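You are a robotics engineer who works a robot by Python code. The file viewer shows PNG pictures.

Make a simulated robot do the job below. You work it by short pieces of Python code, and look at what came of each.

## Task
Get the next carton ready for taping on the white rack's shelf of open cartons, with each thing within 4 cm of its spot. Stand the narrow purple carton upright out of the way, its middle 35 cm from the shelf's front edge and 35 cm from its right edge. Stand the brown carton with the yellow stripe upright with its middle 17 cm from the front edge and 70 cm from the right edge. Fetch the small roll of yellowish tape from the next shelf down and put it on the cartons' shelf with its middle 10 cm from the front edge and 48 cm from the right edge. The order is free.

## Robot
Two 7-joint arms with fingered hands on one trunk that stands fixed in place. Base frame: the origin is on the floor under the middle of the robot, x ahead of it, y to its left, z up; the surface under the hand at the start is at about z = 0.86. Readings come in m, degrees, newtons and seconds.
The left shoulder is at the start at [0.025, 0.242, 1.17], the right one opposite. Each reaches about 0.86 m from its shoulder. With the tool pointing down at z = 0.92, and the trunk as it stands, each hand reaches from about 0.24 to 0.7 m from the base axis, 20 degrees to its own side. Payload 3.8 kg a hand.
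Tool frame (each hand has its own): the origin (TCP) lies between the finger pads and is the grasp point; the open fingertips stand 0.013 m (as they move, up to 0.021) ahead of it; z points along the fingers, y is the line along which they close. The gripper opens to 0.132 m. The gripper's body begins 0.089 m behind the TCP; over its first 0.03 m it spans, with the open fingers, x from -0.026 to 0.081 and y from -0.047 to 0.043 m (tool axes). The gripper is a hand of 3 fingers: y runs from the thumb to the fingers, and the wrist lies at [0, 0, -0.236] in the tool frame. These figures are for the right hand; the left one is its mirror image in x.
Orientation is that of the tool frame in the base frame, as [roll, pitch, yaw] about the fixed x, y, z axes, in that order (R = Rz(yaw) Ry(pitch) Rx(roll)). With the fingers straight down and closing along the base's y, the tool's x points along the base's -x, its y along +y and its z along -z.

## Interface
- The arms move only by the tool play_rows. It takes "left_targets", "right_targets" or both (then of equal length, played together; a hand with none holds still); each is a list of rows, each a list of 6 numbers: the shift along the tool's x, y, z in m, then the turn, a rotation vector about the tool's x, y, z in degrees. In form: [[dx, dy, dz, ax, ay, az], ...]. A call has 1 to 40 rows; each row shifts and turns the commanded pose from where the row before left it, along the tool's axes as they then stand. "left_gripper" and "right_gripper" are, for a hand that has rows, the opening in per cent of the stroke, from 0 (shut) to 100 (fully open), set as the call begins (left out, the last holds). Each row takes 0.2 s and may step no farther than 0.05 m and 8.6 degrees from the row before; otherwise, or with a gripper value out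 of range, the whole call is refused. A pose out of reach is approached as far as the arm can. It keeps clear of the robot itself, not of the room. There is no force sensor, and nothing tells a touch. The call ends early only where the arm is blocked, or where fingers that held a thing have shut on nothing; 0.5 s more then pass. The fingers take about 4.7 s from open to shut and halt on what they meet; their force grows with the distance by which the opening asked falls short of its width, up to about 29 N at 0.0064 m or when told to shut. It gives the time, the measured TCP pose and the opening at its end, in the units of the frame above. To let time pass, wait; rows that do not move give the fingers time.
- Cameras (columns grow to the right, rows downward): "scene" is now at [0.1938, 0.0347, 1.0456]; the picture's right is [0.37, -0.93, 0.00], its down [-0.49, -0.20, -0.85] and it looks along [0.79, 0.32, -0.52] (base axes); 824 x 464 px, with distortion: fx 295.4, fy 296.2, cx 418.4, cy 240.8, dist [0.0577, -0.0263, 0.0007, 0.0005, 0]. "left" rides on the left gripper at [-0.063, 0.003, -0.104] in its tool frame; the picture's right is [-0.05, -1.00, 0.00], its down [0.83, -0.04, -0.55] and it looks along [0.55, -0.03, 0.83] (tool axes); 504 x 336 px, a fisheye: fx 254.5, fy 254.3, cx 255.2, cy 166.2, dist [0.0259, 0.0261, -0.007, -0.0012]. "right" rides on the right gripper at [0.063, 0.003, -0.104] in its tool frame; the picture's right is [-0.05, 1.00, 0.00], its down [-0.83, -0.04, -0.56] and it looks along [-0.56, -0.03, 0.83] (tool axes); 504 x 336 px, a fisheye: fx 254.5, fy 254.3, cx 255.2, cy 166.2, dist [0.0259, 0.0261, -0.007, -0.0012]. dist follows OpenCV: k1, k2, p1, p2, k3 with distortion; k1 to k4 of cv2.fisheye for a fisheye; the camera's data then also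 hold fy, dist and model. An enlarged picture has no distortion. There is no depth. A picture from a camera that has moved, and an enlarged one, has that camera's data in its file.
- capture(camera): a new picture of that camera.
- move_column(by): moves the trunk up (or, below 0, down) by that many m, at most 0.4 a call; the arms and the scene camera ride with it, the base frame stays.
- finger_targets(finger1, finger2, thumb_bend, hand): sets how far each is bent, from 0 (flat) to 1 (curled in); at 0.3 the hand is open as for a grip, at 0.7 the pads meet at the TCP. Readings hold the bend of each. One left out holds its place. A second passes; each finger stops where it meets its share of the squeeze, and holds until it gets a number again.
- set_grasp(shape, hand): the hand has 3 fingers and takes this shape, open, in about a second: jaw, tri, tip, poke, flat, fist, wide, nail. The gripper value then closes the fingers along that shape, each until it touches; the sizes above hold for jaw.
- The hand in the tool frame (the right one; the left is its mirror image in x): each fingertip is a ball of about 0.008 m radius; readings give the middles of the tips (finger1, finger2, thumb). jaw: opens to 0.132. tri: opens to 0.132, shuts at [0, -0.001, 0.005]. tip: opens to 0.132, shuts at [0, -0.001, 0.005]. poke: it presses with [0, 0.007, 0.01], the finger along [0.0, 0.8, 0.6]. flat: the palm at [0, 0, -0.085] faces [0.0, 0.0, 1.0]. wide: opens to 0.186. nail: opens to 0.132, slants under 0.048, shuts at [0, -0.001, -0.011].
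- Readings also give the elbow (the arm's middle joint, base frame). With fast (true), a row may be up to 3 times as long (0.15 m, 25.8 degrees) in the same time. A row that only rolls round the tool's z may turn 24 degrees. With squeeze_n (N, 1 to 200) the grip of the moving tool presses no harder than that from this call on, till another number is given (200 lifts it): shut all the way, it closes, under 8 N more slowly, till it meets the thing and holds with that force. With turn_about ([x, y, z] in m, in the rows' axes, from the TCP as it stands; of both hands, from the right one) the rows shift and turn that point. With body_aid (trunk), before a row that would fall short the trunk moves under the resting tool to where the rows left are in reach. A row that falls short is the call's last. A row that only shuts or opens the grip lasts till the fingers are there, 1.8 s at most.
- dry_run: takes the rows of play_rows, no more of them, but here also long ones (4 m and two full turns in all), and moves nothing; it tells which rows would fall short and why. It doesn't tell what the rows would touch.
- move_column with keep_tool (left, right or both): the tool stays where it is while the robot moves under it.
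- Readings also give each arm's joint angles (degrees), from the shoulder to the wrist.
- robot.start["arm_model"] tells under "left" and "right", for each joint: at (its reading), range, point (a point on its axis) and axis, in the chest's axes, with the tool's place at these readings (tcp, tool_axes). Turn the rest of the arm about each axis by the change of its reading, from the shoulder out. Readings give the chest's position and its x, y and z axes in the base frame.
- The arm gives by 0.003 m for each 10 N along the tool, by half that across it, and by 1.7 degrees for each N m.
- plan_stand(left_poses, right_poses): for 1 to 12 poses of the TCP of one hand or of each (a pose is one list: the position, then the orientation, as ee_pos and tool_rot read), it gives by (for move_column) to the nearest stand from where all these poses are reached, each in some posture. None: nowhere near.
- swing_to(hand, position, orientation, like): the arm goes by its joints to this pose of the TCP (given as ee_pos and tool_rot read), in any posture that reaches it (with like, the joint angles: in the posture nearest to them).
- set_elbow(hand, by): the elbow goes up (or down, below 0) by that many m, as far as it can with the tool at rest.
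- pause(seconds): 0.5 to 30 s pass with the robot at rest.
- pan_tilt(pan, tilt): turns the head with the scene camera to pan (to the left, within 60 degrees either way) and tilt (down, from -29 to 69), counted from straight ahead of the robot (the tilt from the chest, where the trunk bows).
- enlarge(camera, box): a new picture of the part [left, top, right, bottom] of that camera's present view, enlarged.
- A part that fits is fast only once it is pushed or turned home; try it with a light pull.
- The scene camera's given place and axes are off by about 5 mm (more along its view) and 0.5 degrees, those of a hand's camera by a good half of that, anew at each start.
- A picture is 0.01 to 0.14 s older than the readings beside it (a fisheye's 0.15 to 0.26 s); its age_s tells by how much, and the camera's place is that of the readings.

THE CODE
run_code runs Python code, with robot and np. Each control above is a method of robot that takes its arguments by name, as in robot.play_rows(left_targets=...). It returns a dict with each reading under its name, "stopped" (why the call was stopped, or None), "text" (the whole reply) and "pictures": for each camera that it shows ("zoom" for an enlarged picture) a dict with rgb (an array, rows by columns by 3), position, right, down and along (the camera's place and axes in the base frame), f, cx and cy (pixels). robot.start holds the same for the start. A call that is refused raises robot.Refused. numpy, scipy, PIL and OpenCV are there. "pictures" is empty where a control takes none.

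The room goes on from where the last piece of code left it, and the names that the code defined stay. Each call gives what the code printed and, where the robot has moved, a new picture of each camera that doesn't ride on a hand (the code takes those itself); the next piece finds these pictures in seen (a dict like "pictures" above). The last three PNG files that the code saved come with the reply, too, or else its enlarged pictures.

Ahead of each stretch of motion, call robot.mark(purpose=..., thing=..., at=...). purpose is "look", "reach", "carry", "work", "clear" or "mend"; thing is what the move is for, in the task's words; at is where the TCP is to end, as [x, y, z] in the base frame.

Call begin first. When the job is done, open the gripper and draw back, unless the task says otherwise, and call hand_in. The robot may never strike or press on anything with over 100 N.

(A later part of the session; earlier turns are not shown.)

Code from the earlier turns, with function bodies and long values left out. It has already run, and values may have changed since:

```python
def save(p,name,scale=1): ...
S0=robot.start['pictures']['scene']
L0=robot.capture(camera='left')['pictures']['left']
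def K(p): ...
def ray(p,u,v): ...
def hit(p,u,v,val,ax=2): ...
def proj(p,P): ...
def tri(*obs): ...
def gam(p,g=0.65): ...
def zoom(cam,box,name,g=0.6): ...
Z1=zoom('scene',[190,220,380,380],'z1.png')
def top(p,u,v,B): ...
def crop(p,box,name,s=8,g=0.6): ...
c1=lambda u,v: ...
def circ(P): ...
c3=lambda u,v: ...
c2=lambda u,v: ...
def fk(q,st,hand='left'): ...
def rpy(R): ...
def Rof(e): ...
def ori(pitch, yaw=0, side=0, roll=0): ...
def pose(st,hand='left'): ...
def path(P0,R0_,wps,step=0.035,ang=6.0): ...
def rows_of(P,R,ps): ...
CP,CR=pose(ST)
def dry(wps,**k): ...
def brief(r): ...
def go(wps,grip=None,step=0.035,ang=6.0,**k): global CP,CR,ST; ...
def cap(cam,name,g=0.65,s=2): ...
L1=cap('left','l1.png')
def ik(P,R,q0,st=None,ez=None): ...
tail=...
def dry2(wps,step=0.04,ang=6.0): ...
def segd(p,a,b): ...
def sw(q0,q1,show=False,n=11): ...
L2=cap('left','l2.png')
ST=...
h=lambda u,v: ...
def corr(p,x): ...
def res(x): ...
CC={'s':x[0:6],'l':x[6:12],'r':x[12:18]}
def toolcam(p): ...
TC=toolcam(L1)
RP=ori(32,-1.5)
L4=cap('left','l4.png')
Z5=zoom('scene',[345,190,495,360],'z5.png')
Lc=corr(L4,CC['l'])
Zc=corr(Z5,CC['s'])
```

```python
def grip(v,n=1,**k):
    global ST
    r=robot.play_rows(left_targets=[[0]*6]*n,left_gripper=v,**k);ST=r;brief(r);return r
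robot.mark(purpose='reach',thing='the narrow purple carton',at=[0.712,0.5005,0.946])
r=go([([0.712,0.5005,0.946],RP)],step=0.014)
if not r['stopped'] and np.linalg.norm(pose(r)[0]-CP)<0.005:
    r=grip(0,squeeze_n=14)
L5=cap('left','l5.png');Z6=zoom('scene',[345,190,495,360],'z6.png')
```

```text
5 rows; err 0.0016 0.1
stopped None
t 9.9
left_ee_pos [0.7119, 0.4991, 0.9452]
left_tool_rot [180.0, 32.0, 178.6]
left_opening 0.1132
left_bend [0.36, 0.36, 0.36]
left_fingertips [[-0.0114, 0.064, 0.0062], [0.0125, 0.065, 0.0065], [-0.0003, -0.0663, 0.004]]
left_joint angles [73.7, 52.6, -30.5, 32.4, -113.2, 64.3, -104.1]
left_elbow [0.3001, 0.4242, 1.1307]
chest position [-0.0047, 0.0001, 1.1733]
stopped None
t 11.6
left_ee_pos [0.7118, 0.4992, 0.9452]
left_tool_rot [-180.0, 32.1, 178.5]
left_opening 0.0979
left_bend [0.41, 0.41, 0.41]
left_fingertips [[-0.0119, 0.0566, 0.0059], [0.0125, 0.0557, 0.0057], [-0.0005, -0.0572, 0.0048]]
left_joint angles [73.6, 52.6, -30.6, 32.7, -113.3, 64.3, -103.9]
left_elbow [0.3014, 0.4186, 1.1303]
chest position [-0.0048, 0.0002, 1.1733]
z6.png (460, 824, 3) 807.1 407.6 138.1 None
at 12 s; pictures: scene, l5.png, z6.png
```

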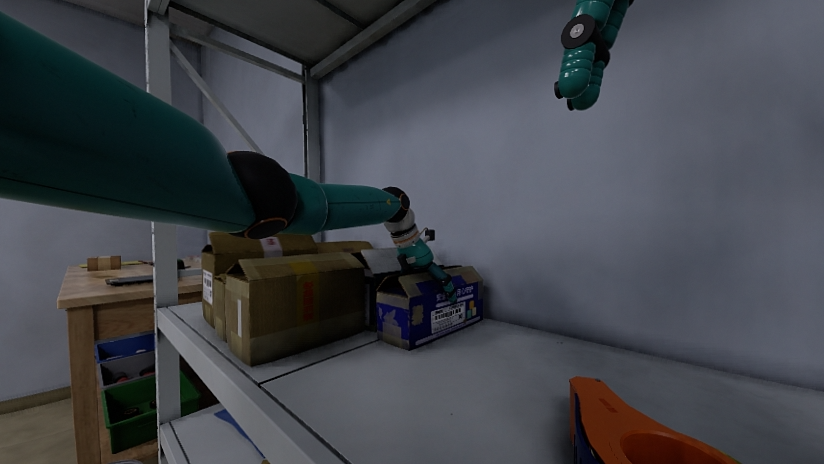

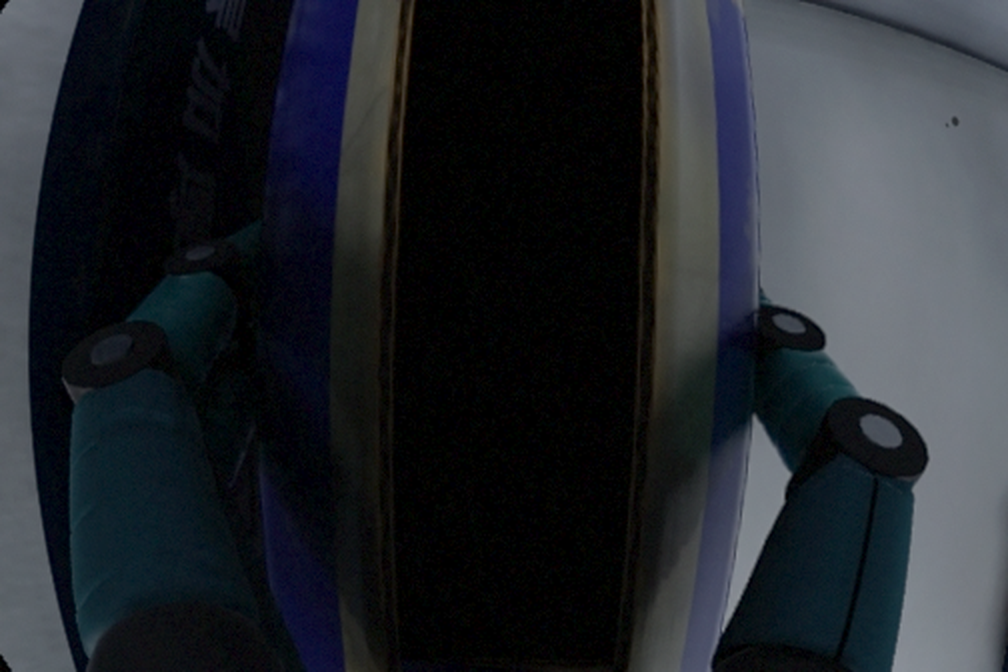

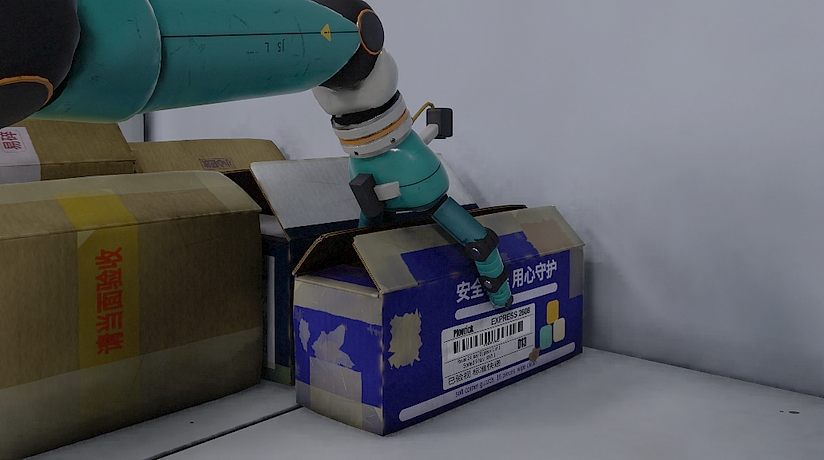

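```python
RP2=ori(32,-20)
TP=np.array([0.669,0.192,0.945])
w=[([0.708,0.49,0.962],RP,0.012),([0.695,0.44,0.968],ori(32,-4),0.028),([0.672,0.23,0.968],RP2,0.035),([TP[0],TP[1],0.960],RP2,0.02)]
print(dry2(w))
robot.mark(purpose='carry',thing='the narrow purple carton',at=[float(v) for v in TP])
r=go(w)
L6=cap('left','l6.png');Z7=zoom('scene',[480,220,760,440],'z7.png')
```

```text
(13, 'every row is in reach')
13 rows; err 0.0015 0.4
stopped None
t 14.6
left_ee_pos [0.6686, 0.1906, 0.96]
left_tool_rot [-179.7, 31.7, 160.2]
left_opening 0.0973
left_bend [0.41, 0.41, 0.41]
left_fingertips [[-0.0119, 0.0566, 0.0059], [0.0125, 0.0557, 0.0057], [-0.0005, -0.0572, 0.0048]]
left_joint angles [69.6, 44.7, -37.4, 79.0, -122.4, 76.1, -72.0]
left_elbow [0.3064, 0.3898, 1.0882]
chest position [-0.0045, -0.0, 1.173]
z7.png (460, 824, 3) 632.4 -9.3 44.1 None
at 15 s; pictures: scene, l6.png, z7.png
```

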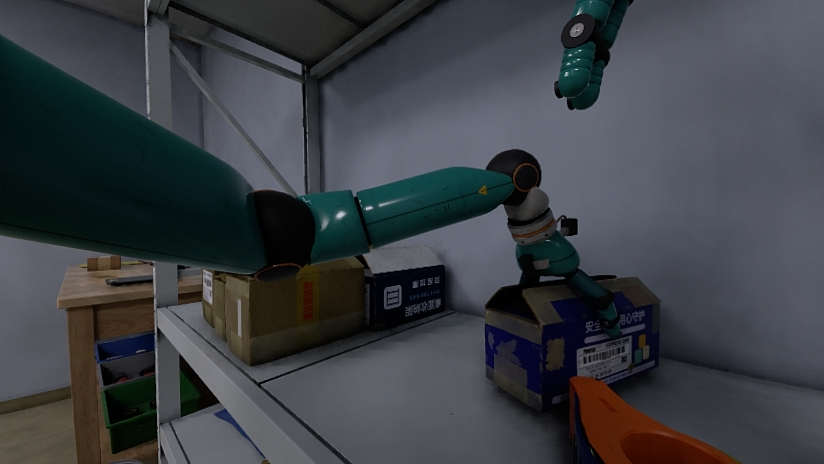

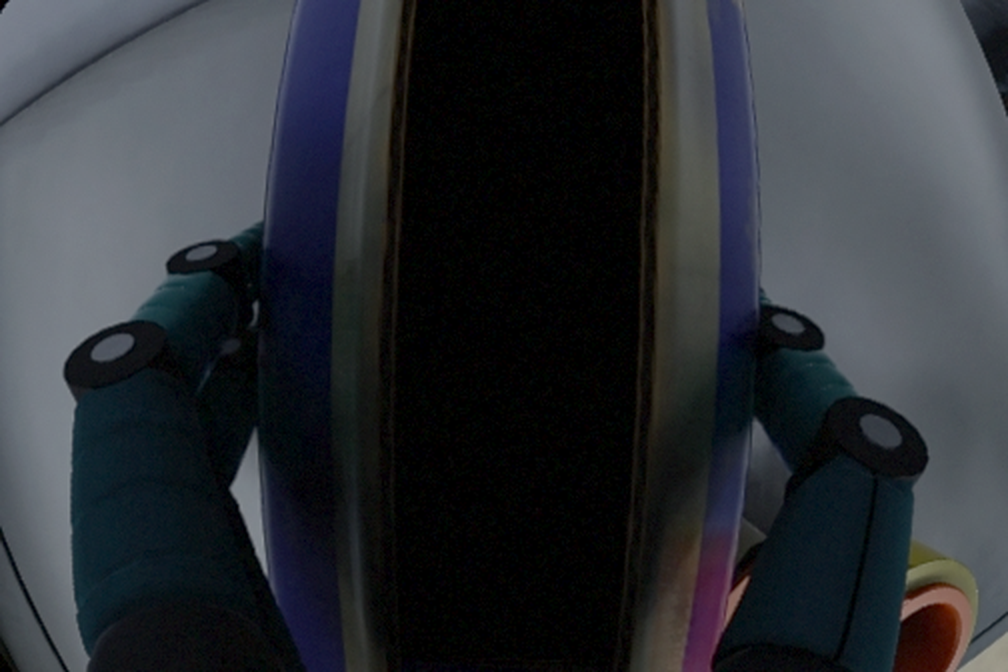

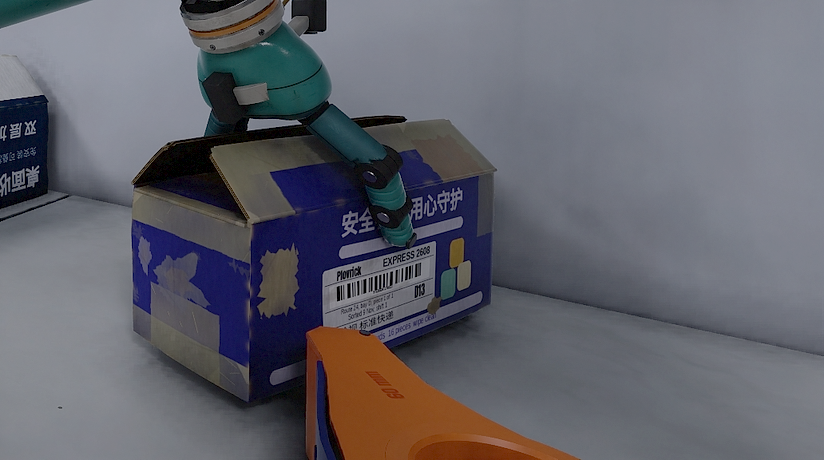

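```python
r=go([([TP[0],TP[1],0.9445],RP2)],step=0.008)
robot.mark(purpose='clear',thing='the narrow purple carton',at=[0.62,0.21,1.06])
r=robot.set_grasp(shape='wide',hand='left');ST=r;brief(r)
Z8=zoom('scene',[480,220,760,440],'z8.png')
Zc=corr(Z8,CC['s'])
L2c=corr(L2,CC['l']);L2c['position']=L2c['position']-0.0117*np.array([-0.94,0,0.33])
for uv in [(100,65),(80,160),(66,260),(64,450),(308,38),(273,520),(282,200)]:print(uv,hit(L2c,*h(*uv),1.011))
for uv in [(178,22),(160,36),(130,300)]:print('flap',hit(L2c,*h(*uv),1.04))
Z1c=corr(Z1,CC['s'])
for n,b,t in [('bFR',(315,420),(307,175)),('bFL',(247,357),(242,157)),('bBR',(636,321),(637,138)),('n1FR',(245,350),(240,178)),('n1FL',(214,320),(209,161)),('n2FR',(212,313),(209,98))]:
    B=hit(Z1c,*b,0.8625);print(n,B,top(Z1c,*t,B))
```

```text
2 rows; err 0.0011 0.33
stopped None
t 15.3
left_ee_pos [0.6687, 0.1909, 0.9446]
left_tool_rot [-179.7, 31.8, 160.2]
left_opening 0.0973
left_bend [0.41, 0.41, 0.41]
left_fingertips [[-0.0119, 0.0566, 0.0059], [0.0125, 0.0557, 0.0057], [-0.0005, -0.0572, 0.0048]]
left_joint angles [68.4, 44.4, -37.9, 78.7, -123.0, 74.6, -72.2]
left_elbow [0.3048, 0.3895, 1.0831]
chest position [-0.0045, 0.0003, 1.173]
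stopped None
t 16.2
left_ee_pos [0.6687, 0.1911, 0.9447]
left_tool_rot [-179.7, 31.8, 160.2]
left_opening 0.1521
left_bend [0.06, 0.06, 0.32]
left_fingertips [[-0.0122, 0.0994, -0.0106], [0.0122, 0.0985, -0.0104], [0.0002, -0.0986, -0.0112]]
left_joint angles [68.4, 44.5, -37.9, 78.7, -123.0, 74.6, -72.2]
left_elbow [0.3054, 0.3919, 1.0832]
chest position [-0.0046, 0.0002, 1.173]
z8.png (460, 824, 3) 632.4 -9.3 44.1 None
(100, 65) [0.6033 0.742  1.011 ]
(80, 160) [0.5449 0.7429 1.011 ]
(66, 260) [0.4883 0.7451 1.011 ]
(64, 450) [0.3817 0.7485 1.011 ]
(308, 38) [0.6009 0.6057 1.011 ]
(273, 520) [0.362  0.6108 1.011 ]
(282, 200) [0.5153 0.6078 1.011 ]
flap [0.6012 0.6652 1.04  ]
flap [0.5949 0.6744 1.04  ]
flap [0.4662 0.6697 1.04  ]
bFR [0.3644 0.6138 0.8625] [0.3633 0.6141 1.0105]
bFL [0.3694 0.76   0.8625] [0.3696 0.76   1.0069]
bBR [0.6022 0.6114 0.8625] [0.6041 0.6099 1.01  ]
n1FR [0.3728 0.7768 0.8625] [0.3725 0.7769 0.9895]
n1FL [0.3772 0.872  0.8625] [0.3767 0.8721 0.9923]
n2FR [0.3812 0.8938 0.8625] [0.3831 0.8934 1.0419]
at 16 s; pictures: scene, z8.png
```

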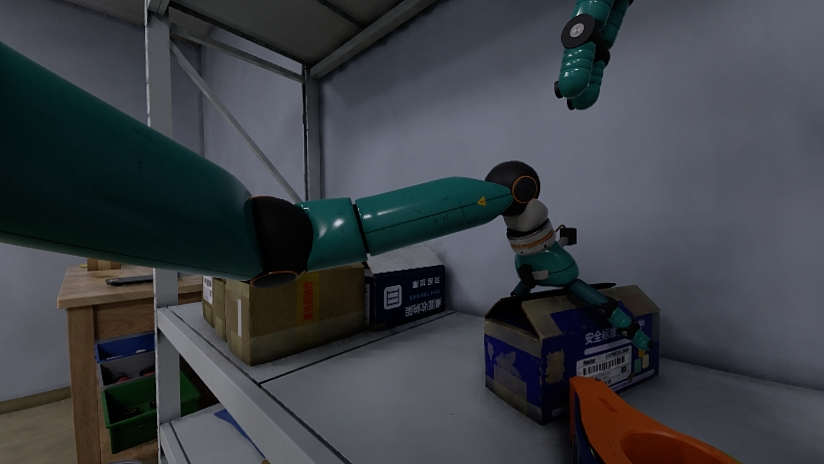

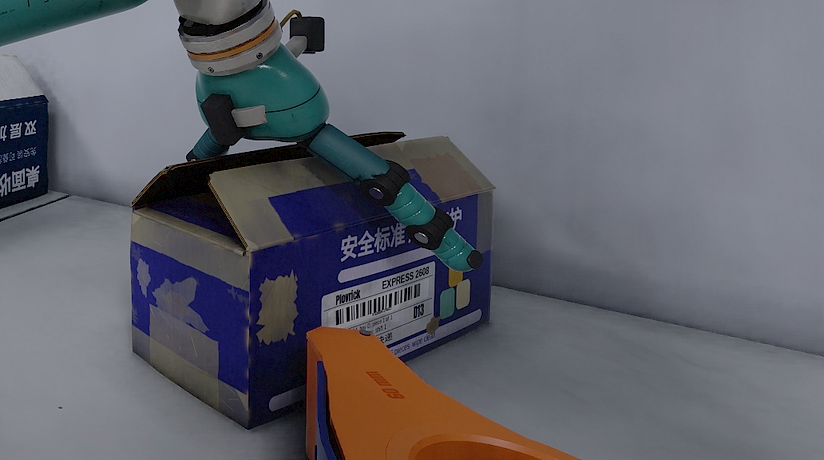

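```python
Zc=corr(Z8,CC['s'])
FL,FR,BR=[hit(Zc,*uv,0.8625) for uv in [(133,352),(248,429),(490,322)]];print(FL,FR,BR,'centre',(FL+BR)/2)
RB=ori(12,-1.4);GB=np.array([0.482,0.676,0.999])
w1=[([0.645,0.20,1.0],RP2,0.032),([0.62,0.225,1.055],ori(30,-18),0.036)]
w2=[([0.575,0.48,1.09],ori(20,-8),0.046),([0.475,0.66,1.085],RB,0.044),([0.471,0.676,1.052],RB,0.014)]
d=dry2(w1+w2+[(GB,RB),([0.50,0.537,1.012],RB)]);print(d)
if 'every row' in d[1]:
    robot.mark(purpose='reach',thing='the brown carton with the yellow stripe',at=[float(v) for v in GB])
    r=go(w1+w2,grip=83)
    L7=cap('left','l7.png');Z9=zoom('scene',[190,180,380,380],'z9.png')
```

```text
[0.5687 0.2775 0.8625] [0.5369 0.1865 0.8625] [0.7893 0.0952 0.8625] centre [0.679  0.1864 0.8625]
(24, 'every row is in reach')
18 rows; err 0.002 0.18
stopped None
t 20.4
left_ee_pos [0.4718, 0.6776, 1.0511]
left_tool_rot [-179.9, 12.1, 178.5]
left_opening 0.1532
left_bend [0.2, 0.19, 0.13]
left_fingertips [[-0.0115, 0.0853, -0.0014], [0.012, 0.0853, -0.001], [0.0003, -0.0854, -0.0026]]
left_joint angles [63.0, 84.0, -25.3, 45.3, -100.1, 97.1, -115.7]
left_elbow [0.1757, 0.5304, 1.1983]
chest position [-0.0047, 0.0003, 1.1733]
z9.png (460, 824, 3) 687.9 715.8 140.7 None
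at 20 s; pictures: scene, l7.png, z9.png
```

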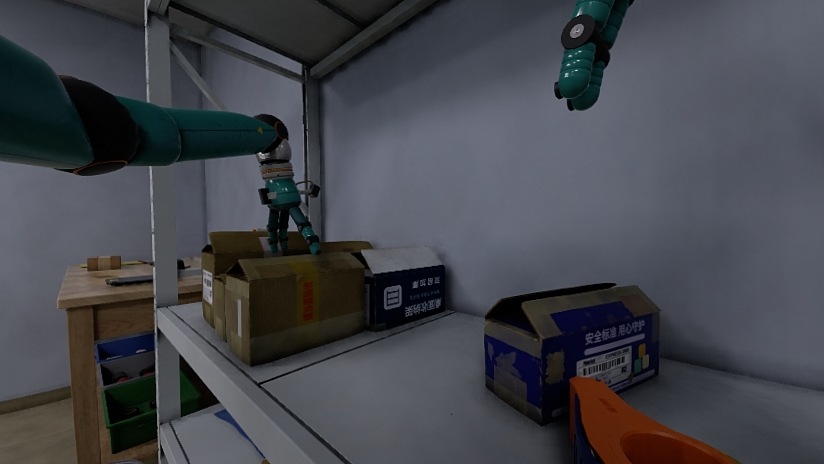

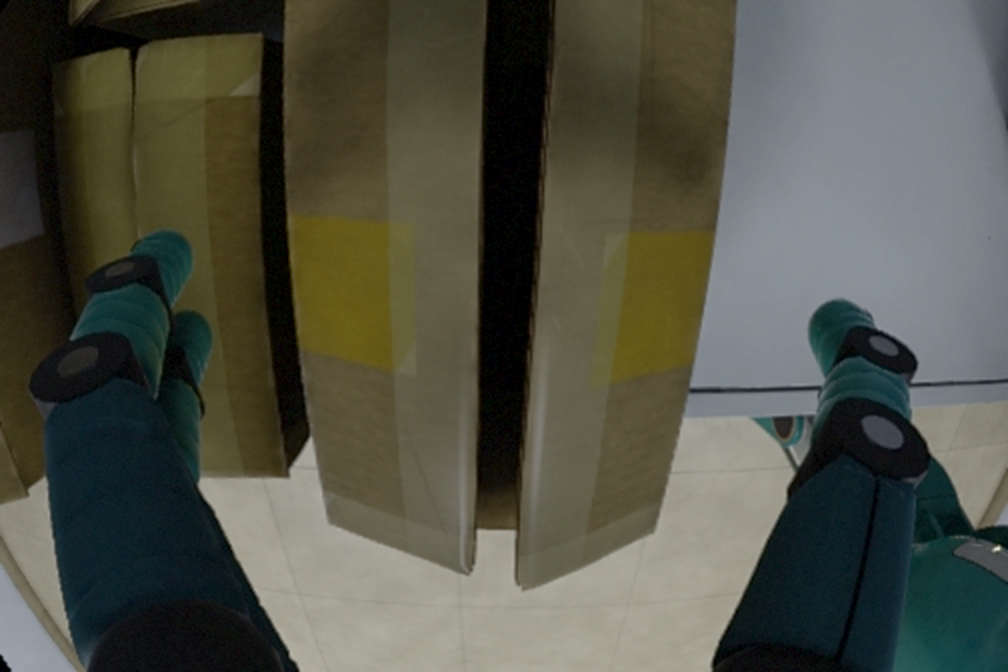

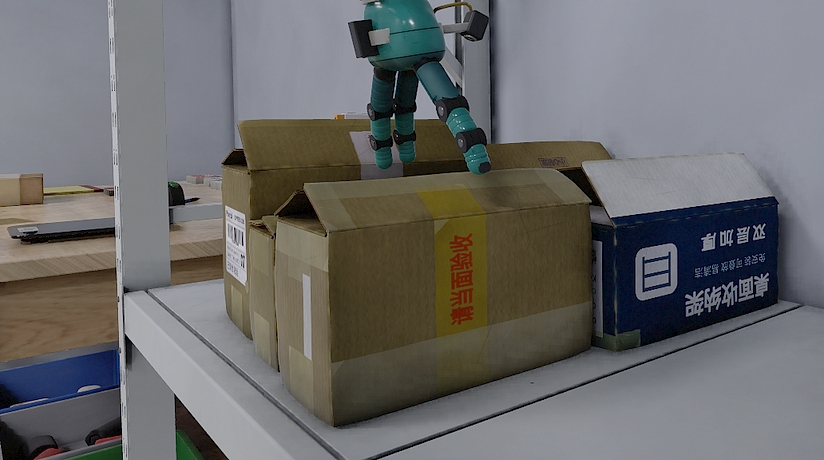

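```python
Lc=corr(L7,CC['l']);Zc=corr(Z9,CC['s'])
print(tri((Lc,*h(328,524)),(Z1c,242,157)),tri((Lc,*h(654,532)),(Z1c,307,175)),tri((Lc,*h(288,477)),(Z1c,240,178)))
for p in (L7,Lc):
    print('L',[hit(p,*h(*uv),1.009)[:2] for uv in [(328,524),(300,350),(288,215),(283,100),(285,5)]])
    print('R',[hit(p,*h(*uv),1.009)[:2] for uv in [(654,532),(693,362),(716,232),(730,100),(737,5)]])
    print('N',[hit(p,*h(*uv),0.99)[:2] for uv in [(288,477),(263,300),(263,34)]])
print('dark FR',hit(Zc,617,351,0.8625),'dark BR',hit(Zc,778,302,0.8625),'bBR',hit(Zc,591,349,0.8625))
print(proj(Zc,[pose(ST)[0]+pose(ST)[1]@np.array(t) for t in ST['left_fingertips']]))
for uv in [(77,362),(120,270),(880,430),(883,345)]: print(hit(TC,*h(*uv),-0.022 if uv[0]<500 else -0.011,0))
```

```text
(array([0.3661, 0.7473, 1.0084]), [0.0, 0.0]) (array([0.3638, 0.6123, 1.01  ]), [0.0013, 0.0013]) (array([0.3724, 0.7717, 0.9891]), [0.0017, 0.0017])
L [array([0.3584, 0.7502]), array([0.4401, 0.7483]), array([0.4877, 0.7473]), array([0.5247, 0.7471]), array([0.5553, 0.7464])]
R [array([0.3571, 0.6102]), array([0.4383, 0.6092]), array([0.485 , 0.6079]), array([0.5281, 0.6074]), array([0.5593, 0.6066])]
N [array([0.3674, 0.774 ]), array([0.4523, 0.7701]), array([0.5511, 0.7631])]
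L [array([0.3667, 0.747 ]), array([0.4453, 0.7452]), array([0.4913, 0.7442]), array([0.5272, 0.744 ]), array([0.5569, 0.7433])]
R [array([0.3645, 0.6117]), array([0.4429, 0.6103]), array([0.4882, 0.6088]), array([0.5302, 0.6082]), array([0.5607, 0.6072])]
N [array([0.3751, 0.7701]), array([0.4571, 0.7664]), array([0.5531, 0.7597])]
dark FR [0.6154 0.5867 0.8625] dark BR [0.8669 0.5758 0.8625] bBR [0.602  0.611  0.8625]
[[403.9363 158.062 ]
 [380.5977 164.4544]
 [473.8836 167.3784]]
[-0.022   0.0675 -0.0559]
[-0.022   0.0814 -0.0256]
[-0.011  -0.0646 -0.052 ]
[-0.011  -0.0847 -0.0249]
at 20 s; pictures: none, as the robot has not moved
```

```python
GB=np.array([0.483,0.6765,0.997])
robot.mark(purpose='reach',thing='the brown carton with the yellow stripe',at=[float(v) for v in GB])
r=go([(GB,RB)],step=0.014,grip=81)
if not r['stopped'] and np.linalg.norm(pose(r)[0]-CP)<0.005:
    r=grip(0,squeeze_n=16)
L8=cap('left','l8.png');Z10=zoom('scene',[190,180,380,380],'z10.png')
```

```text
5 rows; err 0.0005 0.16
stopped None
t 21.8
left_ee_pos [0.4833, 0.6761, 0.9972]
left_tool_rot [179.9, 12.0, 178.7]
left_opening 0.1484
left_bend [0.22, 0.2, 0.18]
left_fingertips [[-0.0124, 0.0832, 0.0002], [0.0122, 0.0846, 0.0003], [0.0001, -0.0853, -0.0014]]
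left_joint angles [58.2, 80.9, -25.8, 44.8, -99.4, 90.9, -115.7]
left_elbow [0.181, 0.5281, 1.1739]
chest position [-0.0051, -0.0001, 1.1733]
stopped None
t 27.3
left_ee_pos [0.4835, 0.6774, 1.0001]
left_tool_rot [179.0, 12.2, 178.4]
left_opening 0.1395
left_bend [0.27, 0.25, 0.22]
left_fingertips [[-0.012, 0.0776, 0.0045], [0.0126, 0.0789, 0.0022], [0.0002, -0.0816, 0.0002]]
left_joint angles [58.0, 81.3, -25.9, 45.5, -99.7, 90.7, -115.3]
left_elbow [0.1747, 0.53, 1.1762]
chest position [-0.0053, -0.0003, 1.1733]
z10.png (460, 824, 3) 687.9 715.8 140.7 None
at 27 s; pictures: scene, l8.png, z10.png
```

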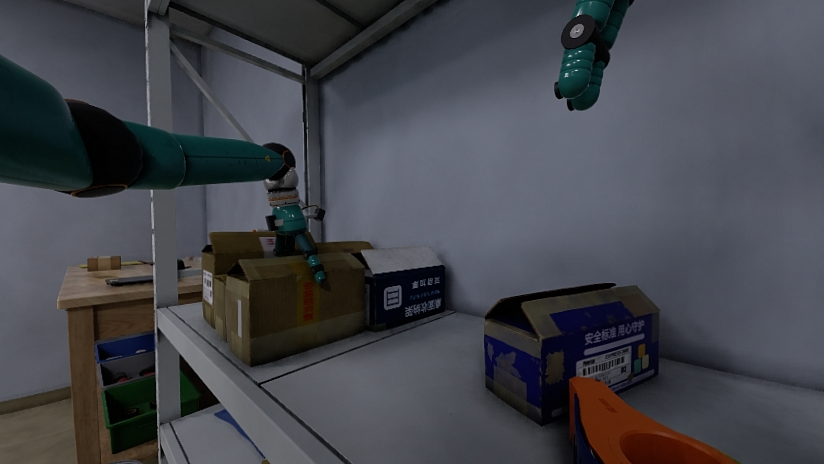

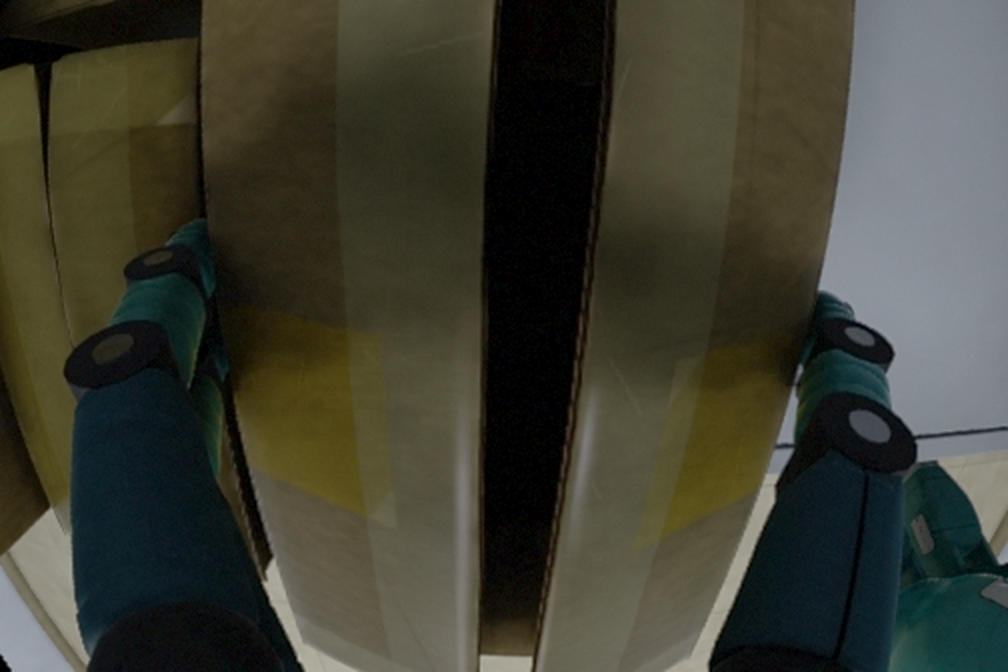

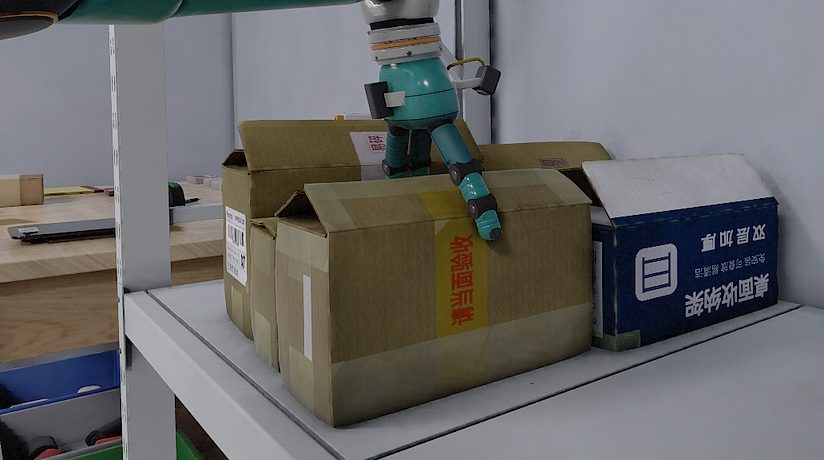

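```python
TB=np.array([0.486,0.531,0.998])
robot.mark(purpose='carry',thing='the brown carton with the yellow stripe',at=[float(v) for v in TB])
r=go([([0.482,0.675,1.006],RB,0.005),([0.479,0.665,1.013],RB,0.008)])
L9=cap('left','l9.png');Z11=zoom('scene',[190,180,380,380],'z11.png')
```

```text
4 rows; err 0.0005 0.22
stopped None
t 28.9
left_ee_pos [0.4792, 0.665, 1.0135]
left_tool_rot [180.0, 12.1, 178.4]
left_opening 0.1304
left_bend [0.31, 0.31, 0.3]
left_fingertips [[-0.0119, 0.0721, 0.0056], [0.0119, 0.0718, 0.0061], [-0.0007, -0.0769, 0.0034]]
left_joint angles [55.4, 82.3, -21.7, 50.3, -99.6, 93.3, -112.2]
left_elbow [0.1683, 0.5296, 1.1783]
chest position [-0.005, 0.0003, 1.1736]
z11.png (460, 824, 3) 687.9 715.8 140.7 None
at 29 s; pictures: scene, l9.png, z11.png
```

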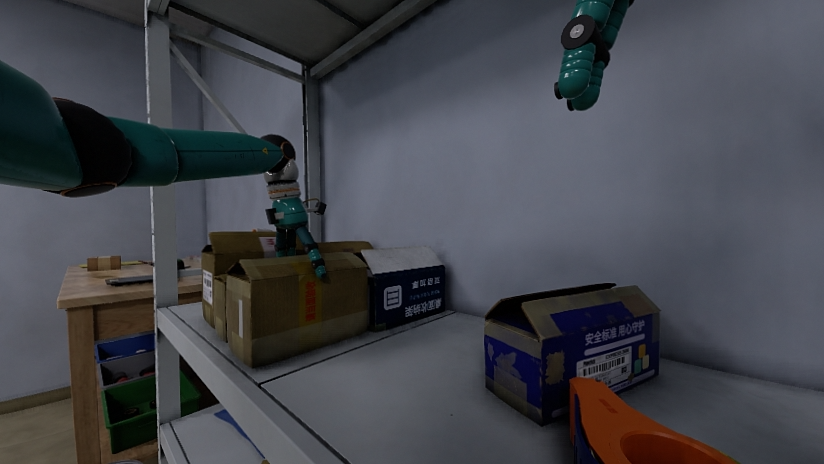

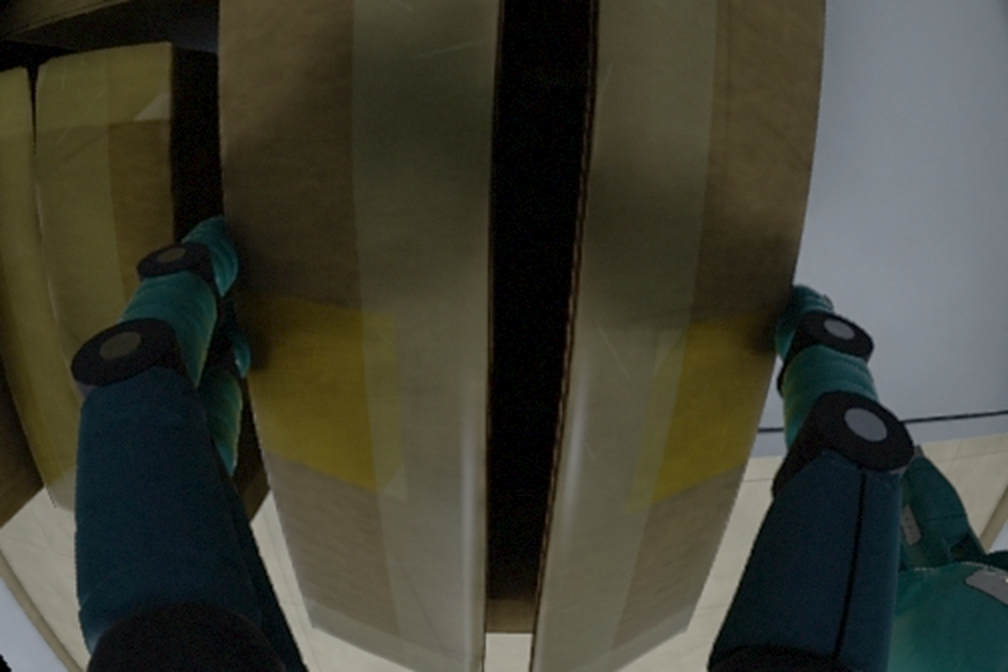

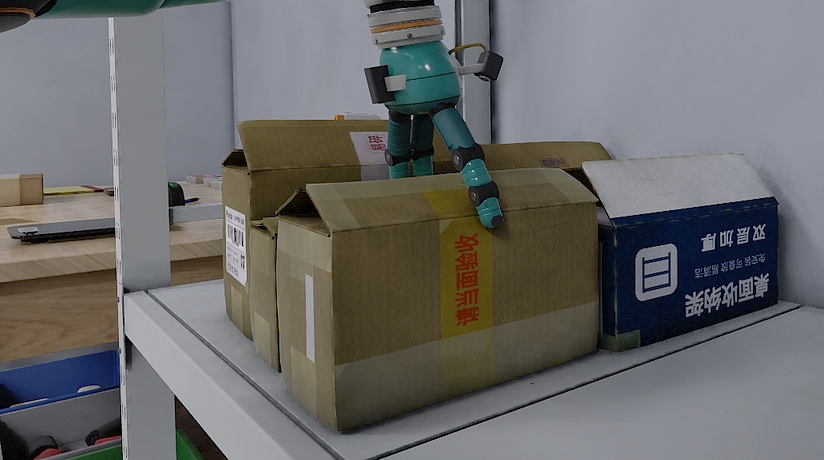

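```python
Z12=zoom('scene',[280,235,350,300],'z12.png');Z13=zoom('scene',[225,310,385,390],'z13.png')
Za=corr(Z10,CC['s']);Zb=corr(Z11,CC['s'])
print('before',tri((Za,328,232),(corr(L7,CC['l']),*h(654,532))))
print('now',tri((Zb,331,232),(corr(L9,CC['l']),*h(687,630))))
print('now L',tri((Zb,277,215),(corr(L9,CC['l']),*h(311,625))))
print([pose(ST)[0]+pose(ST)[1]@np.array(t) for t in ST['left_fingertips']])
L10=cap('left','l10.png')
```

```text
z12.png (460, 824, 3) 2107.4 1143.0 40.9 None
z13.png (460, 824, 3) 1555.5 997.6 -334.3 None
before (array([0.3638, 0.6124, 1.0102]), [0.0014, 0.0014])
now (array([0.36  , 0.5961, 1.0129]), [0.0008, 0.0008])
now L (array([0.3632, 0.7336, 1.013 ]), [0.0001, 0.0001])
[array([0.494 , 0.7367, 1.0105]), array([0.4709, 0.7371, 1.005 ]), array([0.4784, 0.5881, 1.0103])]
at 29 s; pictures: z12.png, z13.png, l10.png
```

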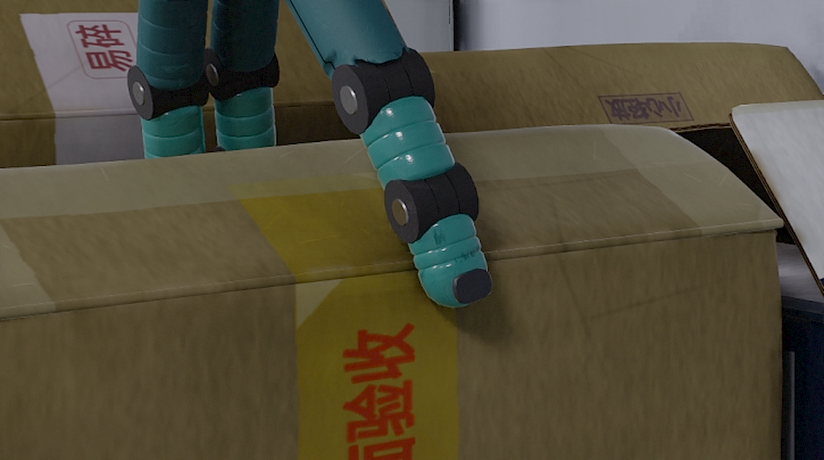

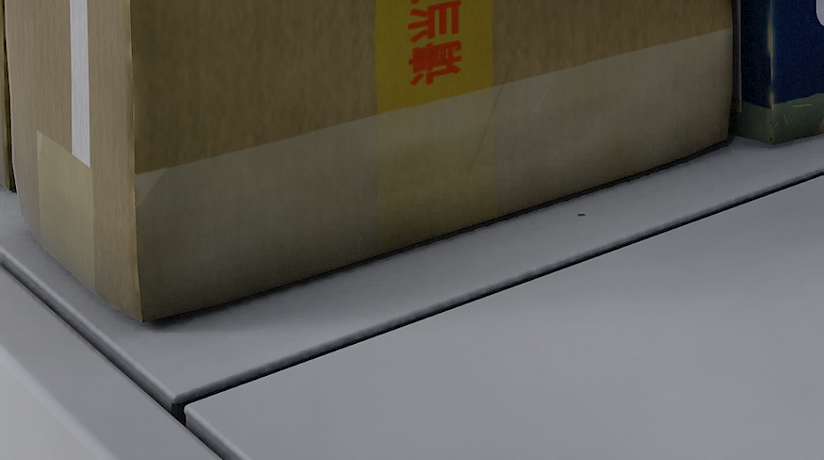

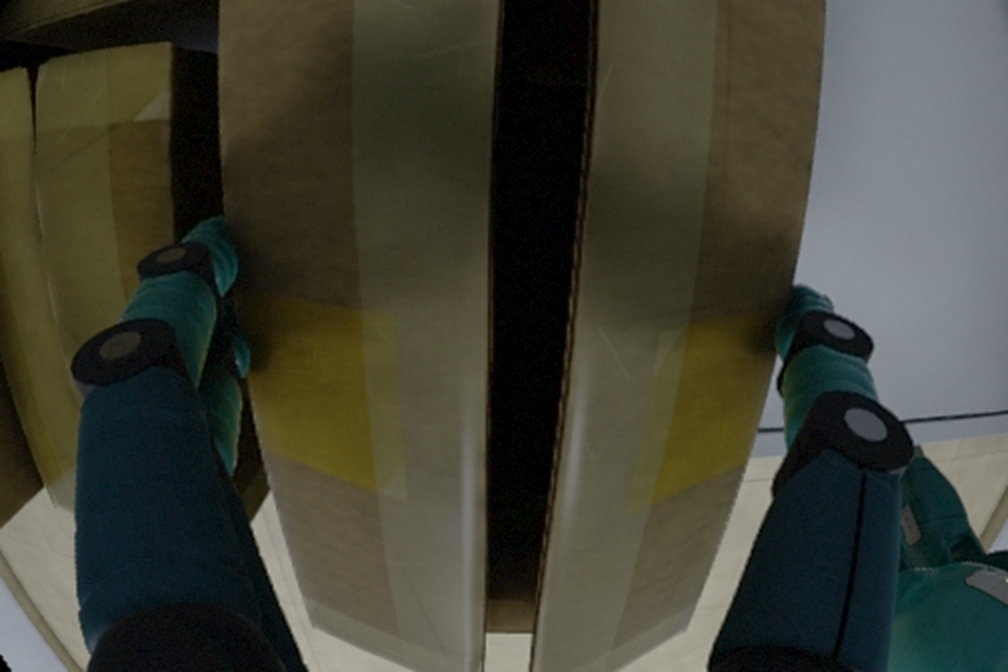

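```python
TB=np.array([0.486,0.534,1.0095])
w=[([0.479,0.645,1.017],RB,0.012),([0.481,0.55,1.017],RB,0.02),([0.486,0.534,1.016],RB,0.01),(TB,RB,0.004)]
d=dry2(w);print(d)
if 'every row' in d[1]:
    robot.mark(purpose='carry',thing='the brown carton with the yellow stripe',at=[float(v) for v in TB])
    r=go(w)
    L11=cap('left','l11.png');Z14=zoom('scene',[210,200,440,410],'z14.png')
```

```text
(11, 'every row is in reach')
11 rows; err 0.0013 0.22
stopped None
t 31.3
left_ee_pos [0.4855, 0.5342, 1.0107]
left_tool_rot [-179.9, 12.2, 178.6]
left_opening 0.1304
left_bend [0.31, 0.31, 0.3]
left_fingertips [[-0.0119, 0.0721, 0.0056], [0.0119, 0.0718, 0.0061], [-0.0007, -0.0769, 0.0034]]
left_joint angles [46.5, 84.8, -19.4, 82.0, -94.9, 91.9, -84.3]
left_elbow [0.144, 0.542, 1.1717]
chest position [-0.0051, 0.0003, 1.1736]
z14.png (460, 824, 3) 657.9 615.3 90.4 None
at 31 s; pictures: scene, l11.png, z14.png
```

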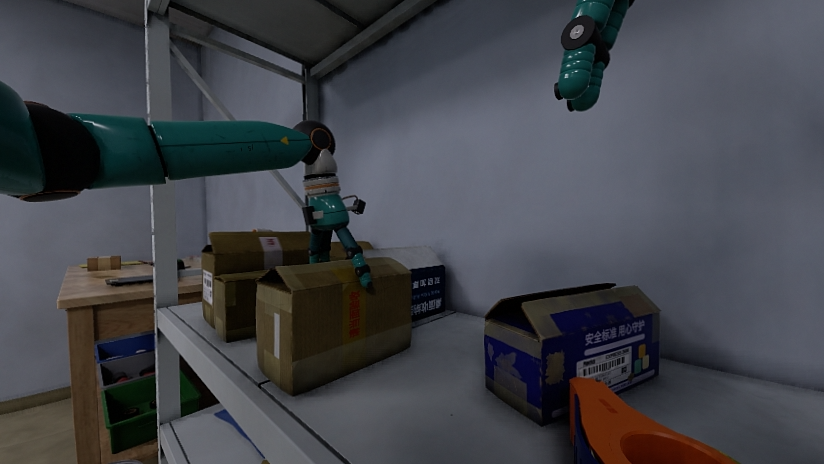

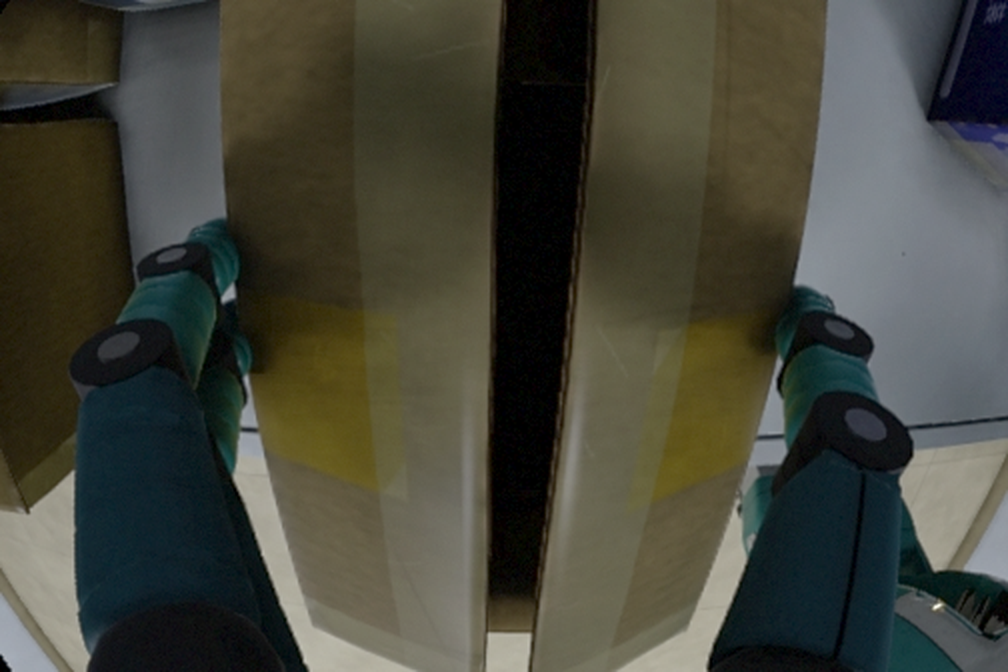

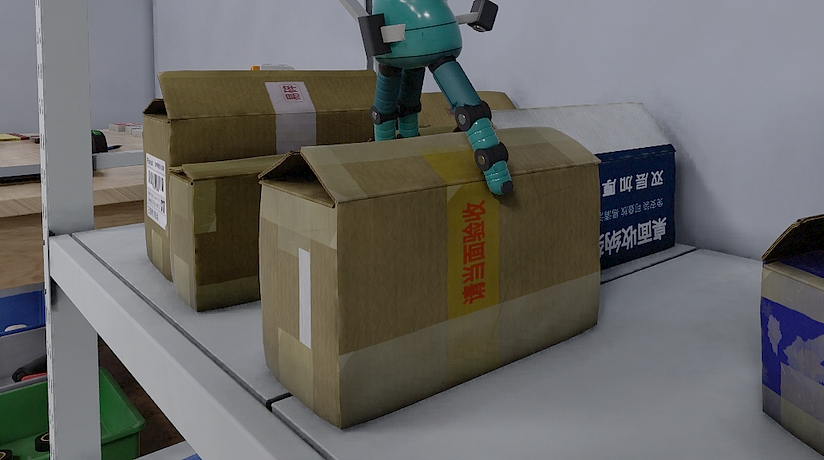

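```python
Zc=corr(Z14,CC['s'])
FL,FR,BR=[hit(Zc,*uv,0.8625) for uv in [(266,365),(341,430),(597,324)]];print(FL,FR,BR,'centre',(FL+BR)/2)
S0c=corr(S0,CC['s'])
print('lower T',hit(S0c,*h(398,786),0.545,1),hit(S0c,*h(398,786),0.3525,0))
zl=hit(S0c,*h(398,786),0.545,1)[2]
print('bot',circ([hit(S0c,*c1(u,v),zl) for u,v in [(335,735),(440,772),(530,760),(597,730),(680,680),(760,570),(790,480)]]))
import time,re
GT=np.array([0.435,0.433,0.532])
def short(t): 
    t=t.split('\n')[0];return 'OK' if 'every' in t else t[28:125]
t0=time.time()
for pt in (40,50,65,80):
  for yw in (-30,-15,0,15,30):
    R=ori(pt,yw);pre=GT-R[:,2]*0.13
    w=[([0.47,0.53,1.075],ori(14,-1)),([0.30,0.45,1.06],ori(25,yw/2)),([0.27,0.45,0.9],ori(pt,yw)),([0.27,pre[1],0.66],R),(pre,R),(GT,R)]
    print(pt,yw,short(dry(w)))
print(time.time()-t0)
```

```text
[0.3731 0.606  0.8625] [0.3691 0.4699 0.8625] [0.6057 0.4677 0.8625] centre [0.4894 0.5369 0.8625]
lower T [0.3506 0.545  0.503 ] [0.3525 0.5512 0.4964]
bot (array([0.434 , 0.4313]), np.float64(0.04487661232877259))
40 -30 row 6 (row 6: joint 7 at its end (1 is at the shoulder); short by 0.014 m and 0.0 degrees; anothe
40 -15 OK
40 0 OK
40 15 row 3, 4, 5, 6 (row 3: joint 1, 4 at its end (1 is at the shoulder); short by 0.087 m and 9.0 deg
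40 30 row 3, 4, 5, 6 (row 3: joint 4 at its end (1 is at the shoulder); short by 0.109 m and 15.0 degre
50 -30 row 4, 5, 6 (row 4: joint 7 at its end (1 is at the shoulder); short by 0.014 m and 0.0 degrees; 
50 -15 row 6 (row 6: joint 7 at its end (1 is at the shoulder); short by 0.033 m and 0.0 degrees; anothe
50 0 OK
50 15 row 3, 4, 5 (row 3: joint 4 at its end (1 is at the shoulder); short by 0.109 m and 18.0 degrees;
50 30 row 3, 4, 5, 6 (row 3: joint 4 at its end (1 is at the shoulder); short by 0.126 m and 23.0 degre
65 -30 row 4, 5, 6 (row 4: joint 7 at its end (1 is at the shoulder); short by 0.114 m and 0.0 degrees; 
65 -15 row 4, 5, 6 (row 4: joint 7 at its end (1 is at the shoulder); short by 0.066 m and 0.0 degrees; 
65 0 row 3 (row 3: joint 4 at its end (1 is at the shoulder); short by 0.104 m and 26.0 degrees; anoth
65 15 row 3, 4, 5, 6 (row 3: joint 4 at its end (1 is at the shoulder); short by 0.126 m and 31.0 degre
65 30 row 3, 4, 5, 6 (row 3: joint 4 at its end (1 is at the shoulder); short by 0.136 m and 35.0 degre
80 -30 row 4, 5, 6 (row 4: joint 7 at its end (1 is at the shoulder); short by 0.171 m and 1.0 degrees; 
80 -15 row 4, 5, 6 (row 4: the arm would meet the robot's body; short by 0.158 m and 0.0 degrees; the la
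80 0 row 3, 4, 6 (row 3: joint 1, 4 at its end (1 is at the shoulder); short by 0.106 m and 36.0 degre
80 15 row 3, 4, 5, 6 (row 3: joint 4 at its end (1 is at the shoulder); short by 0.134 m and 46.0 degre
80 30 row 3, 4, 5, 6 (row 3: joint 4 at its end (1 is at the shoulder); short by 0.139 m and 49.0 degre
11.069750308990479
at 31 s; pictures: scene
```

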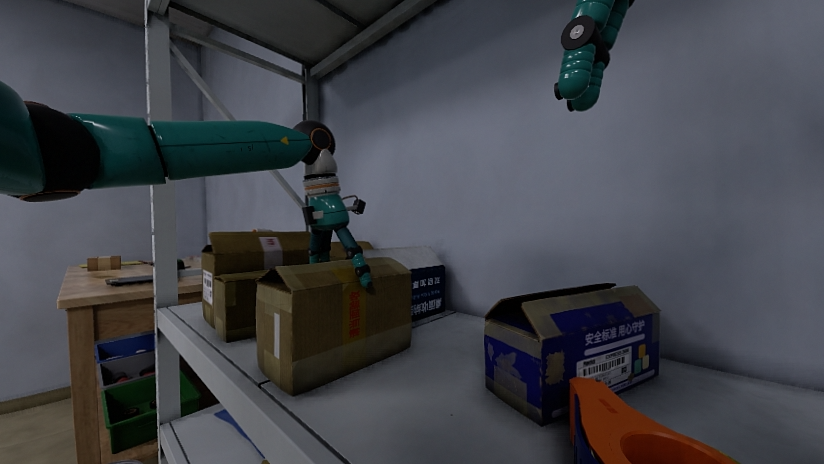

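```python
TT=np.array([0.433,0.317,0.8625+0.029])
def down_path(pt,yw):
    R=ori(pt,yw);pre=GT-R[:,2]*0.12
    return [([0.472,0.534,1.07],ori(13,-1),0.031),([0.39,0.53,1.08],ori(18,-1),0.045),([0.30,0.53,1.06],ori(24,-1),0.048),([0.27,0.525,0.985],ori(30,0),0.048),([0.265,0.50,0.80],ori(40,0),0.048),([0.285,0.44,0.675],R,0.048),(pre,R,0.03)],R
def up_path(pt,yw):
    R=ori(pt,yw);R1=ori(pt,-5)
    return [(GT+[-0.005,0,0.025],R,0.015),([0.30,0.44,0.62],R,0.04),([0.25,0.48,0.71],ori(pt,0),0.04),([0.245,0.50,0.87],R1,0.042),([0.265,0.47,0.935],R1,0.04),([0.365,0.35,0.935],R1,0.04),(TT+[0,0,0.018],R1,0.028)],R1
for pt in (42,46,50):
  for yw in (0,10,20):
    w,R=down_path(pt,yw);u,R1=up_path(pt,yw)
    n,t=dry2(w+[(GT,R,0.03)])
    print(pt,yw,n,short(t),'|',short(dry(w+[(GT,R)]+u+[(TT,R1),(TT-R1[:,2]*0.15,R1)])))
```

```text
42 0 23 OK | row 17 (row 17: joint 1, 4 at its end (1 is at the shoulder); short by 0.067 m and 0.0 degrees; t
42 10 24 OK | row 17 (row 17: joint 1, 4 at its end (1 is at the shoulder); short by 0.067 m and 0.0 degrees; t
42 20 25 OK | row 14, 17 (row 14: joint 2, 4 at its end (1 is at the shoulder); short by 0.106 m and 0.0 degree
46 0 23 OK | row 15, 16, 17 (row 15: joint 1, 5 at its end (1 is at the shoulder); short by 0.04 m and 1.0 deg
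46 10 24 OK | row 15, 16, 17 (row 15: joint 1, 5 at its end (1 is at the shoulder); short by 0.04 m and 1.0 deg
46 20 25 OK | row 14, 17 (row 14: joint 2, 4 at its end (1 is at the shoulder); short by 0.108 m and 0.0 degree
50 0 23 OK | row 14, 17 (row 14: joint 1, 4, 5 at its end (1 is at the shoulder); short by 0.059 m and 0.0 deg
50 10 24 OK | row 14, 17 (row 14: joint 1, 4, 5 at its end (1 is at the shoulder); short by 0.059 m and 0.0 deg
50 20 25 OK | row 14, 15, 17 (row 14: joint 2, 4 at its end (1 is at the shoulder); short by 0.105 m and 0.0 de
at 31 s; pictures: scene
```

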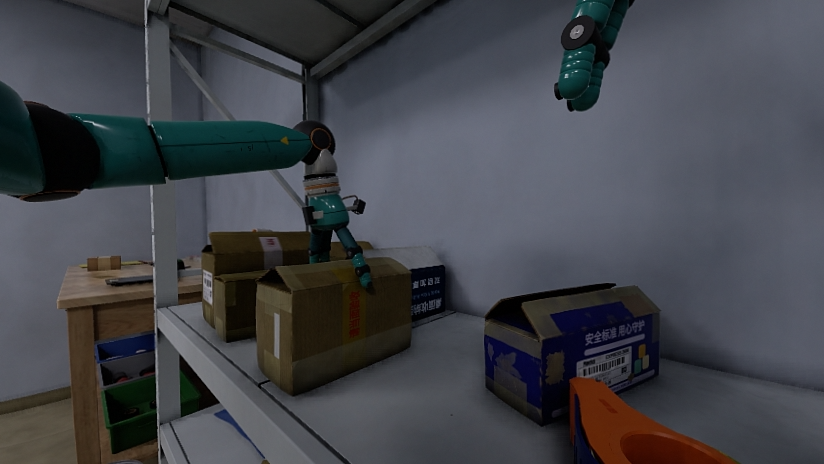

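```python
def up_path(pt,yw,y2=-25):
    R=ori(pt,yw);R1=ori(pt,y2)
    return [(GT+[-0.005,0,0.025],R,0.015),([0.30,0.44,0.62],R,0.04),([0.25,0.46,0.71],ori(pt,0),0.04),([0.245,0.47,0.87],ori(pt,y2*0.7),0.042),([0.265,0.44,0.935],R1,0.04),([0.365,0.35,0.935],R1,0.04),(TT+[0,0,0.018],R1,0.028)],R1
for pt in (40,42,45):
  for y2 in (-15,-25,-35):
    w,R=down_path(pt,5);u,R1=up_path(pt,5,y2)
    print(pt,y2,short(dry(w+[(GT,R)]+u+[(TT,R1),(TT-R1[:,2]*0.14,R1)])))
```

```text
40 -15 row 17 (row 17: joint 1, 4 at its end (1 is at the shoulder); short by 0.005 m and 0.0 degrees; t
40 -25 OK
40 -35 OK
42 -15 row 17 (row 17: joint 1, 4 at its end (1 is at the shoulder); short by 0.017 m and 0.0 degrees; t
42 -25 OK
42 -35 OK
45 -15 row 17 (row 17: joint 1, 4 at its end (1 is at the shoulder); short by 0.029 m and 1.0 degrees; t
45 -25 OK
45 -35 OK
at 31 s; pictures: scene
```

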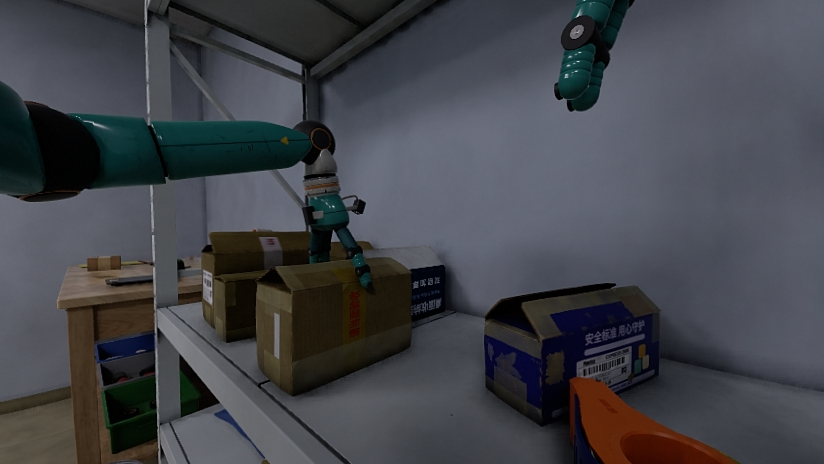

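```python
w,RT=down_path(43,5)
robot.mark(purpose='clear',thing='the brown carton with the yellow stripe',at=[0.30,0.53,1.06])
r=grip(86)
r=go(w[:3])
d=dry2(w[3:]+[(GT,RT,0.02)]);print(d)
if 'every row' in d[1] and not r['stopped']:
    robot.mark(purpose='reach',thing='the small roll of yellowish tape',at=[float(v) for v in GT])
    w[-1]=(w[-1][0],w[-1][1],0.022)
    r=go(w[3:],grip=68)
L12=cap('left','l12.png')
```

```text
stopped None
t 32.7
left_ee_pos [0.4851, 0.5341, 1.0107]
left_tool_rot [179.9, 12.1, 178.5]
left_opening 0.1613
left_bend [0.18, 0.17, 0.06]
left_fingertips [[-0.0116, 0.0877, -0.0047], [0.0119, 0.0879, -0.0027], [0.0004, -0.0887, -0.0059]]
left_joint angles [46.5, 84.8, -19.3, 82.0, -94.9, 91.9, -84.3]
left_elbow [0.144, 0.542, 1.1717]
chest position [-0.0052, 0.0002, 1.1736]
7 rows; err 0.0014 0.2
stopped None
t 35.9
left_ee_pos [0.3014, 0.5303, 1.0602]
left_tool_rot [179.8, 24.0, 179.0]
left_opening 0.1613
left_bend [0.17, 0.17, 0.07]
left_fingertips [[-0.0116, 0.0877, -0.0047], [0.0119, 0.0879, -0.0027], [0.0004, -0.0887, -0.0059]]
left_joint angles [-7.7, 68.0, 57.4, 119.8, -96.3, 109.0, -80.7]
left_elbow [-0.0168, 0.5504, 1.0743]
chest position [-0.0051, 0.0002, 1.1737]
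(18, 'every row is in reach')
14 rows; err 0.0024 0.51
stopped None
t 39.7
left_ee_pos [0.3517, 0.4271, 0.6208]
left_tool_rot [179.9, 42.5, -175.1]
left_opening 0.126
left_bend [0.32, 0.32, 0.32]
left_fingertips [[-0.0124, 0.0717, 0.005], [0.0116, 0.0714, 0.0046], [0.0, -0.072, 0.0038]]
left_joint angles [-9.0, 5.9, 22.6, 98.3, -147.8, 43.5, -118.4]
left_elbow [-0.072, 0.2853, 0.8589]
chest position [-0.0053, 0.0002, 1.1737]
at 40 s; pictures: scene, l12.png
```

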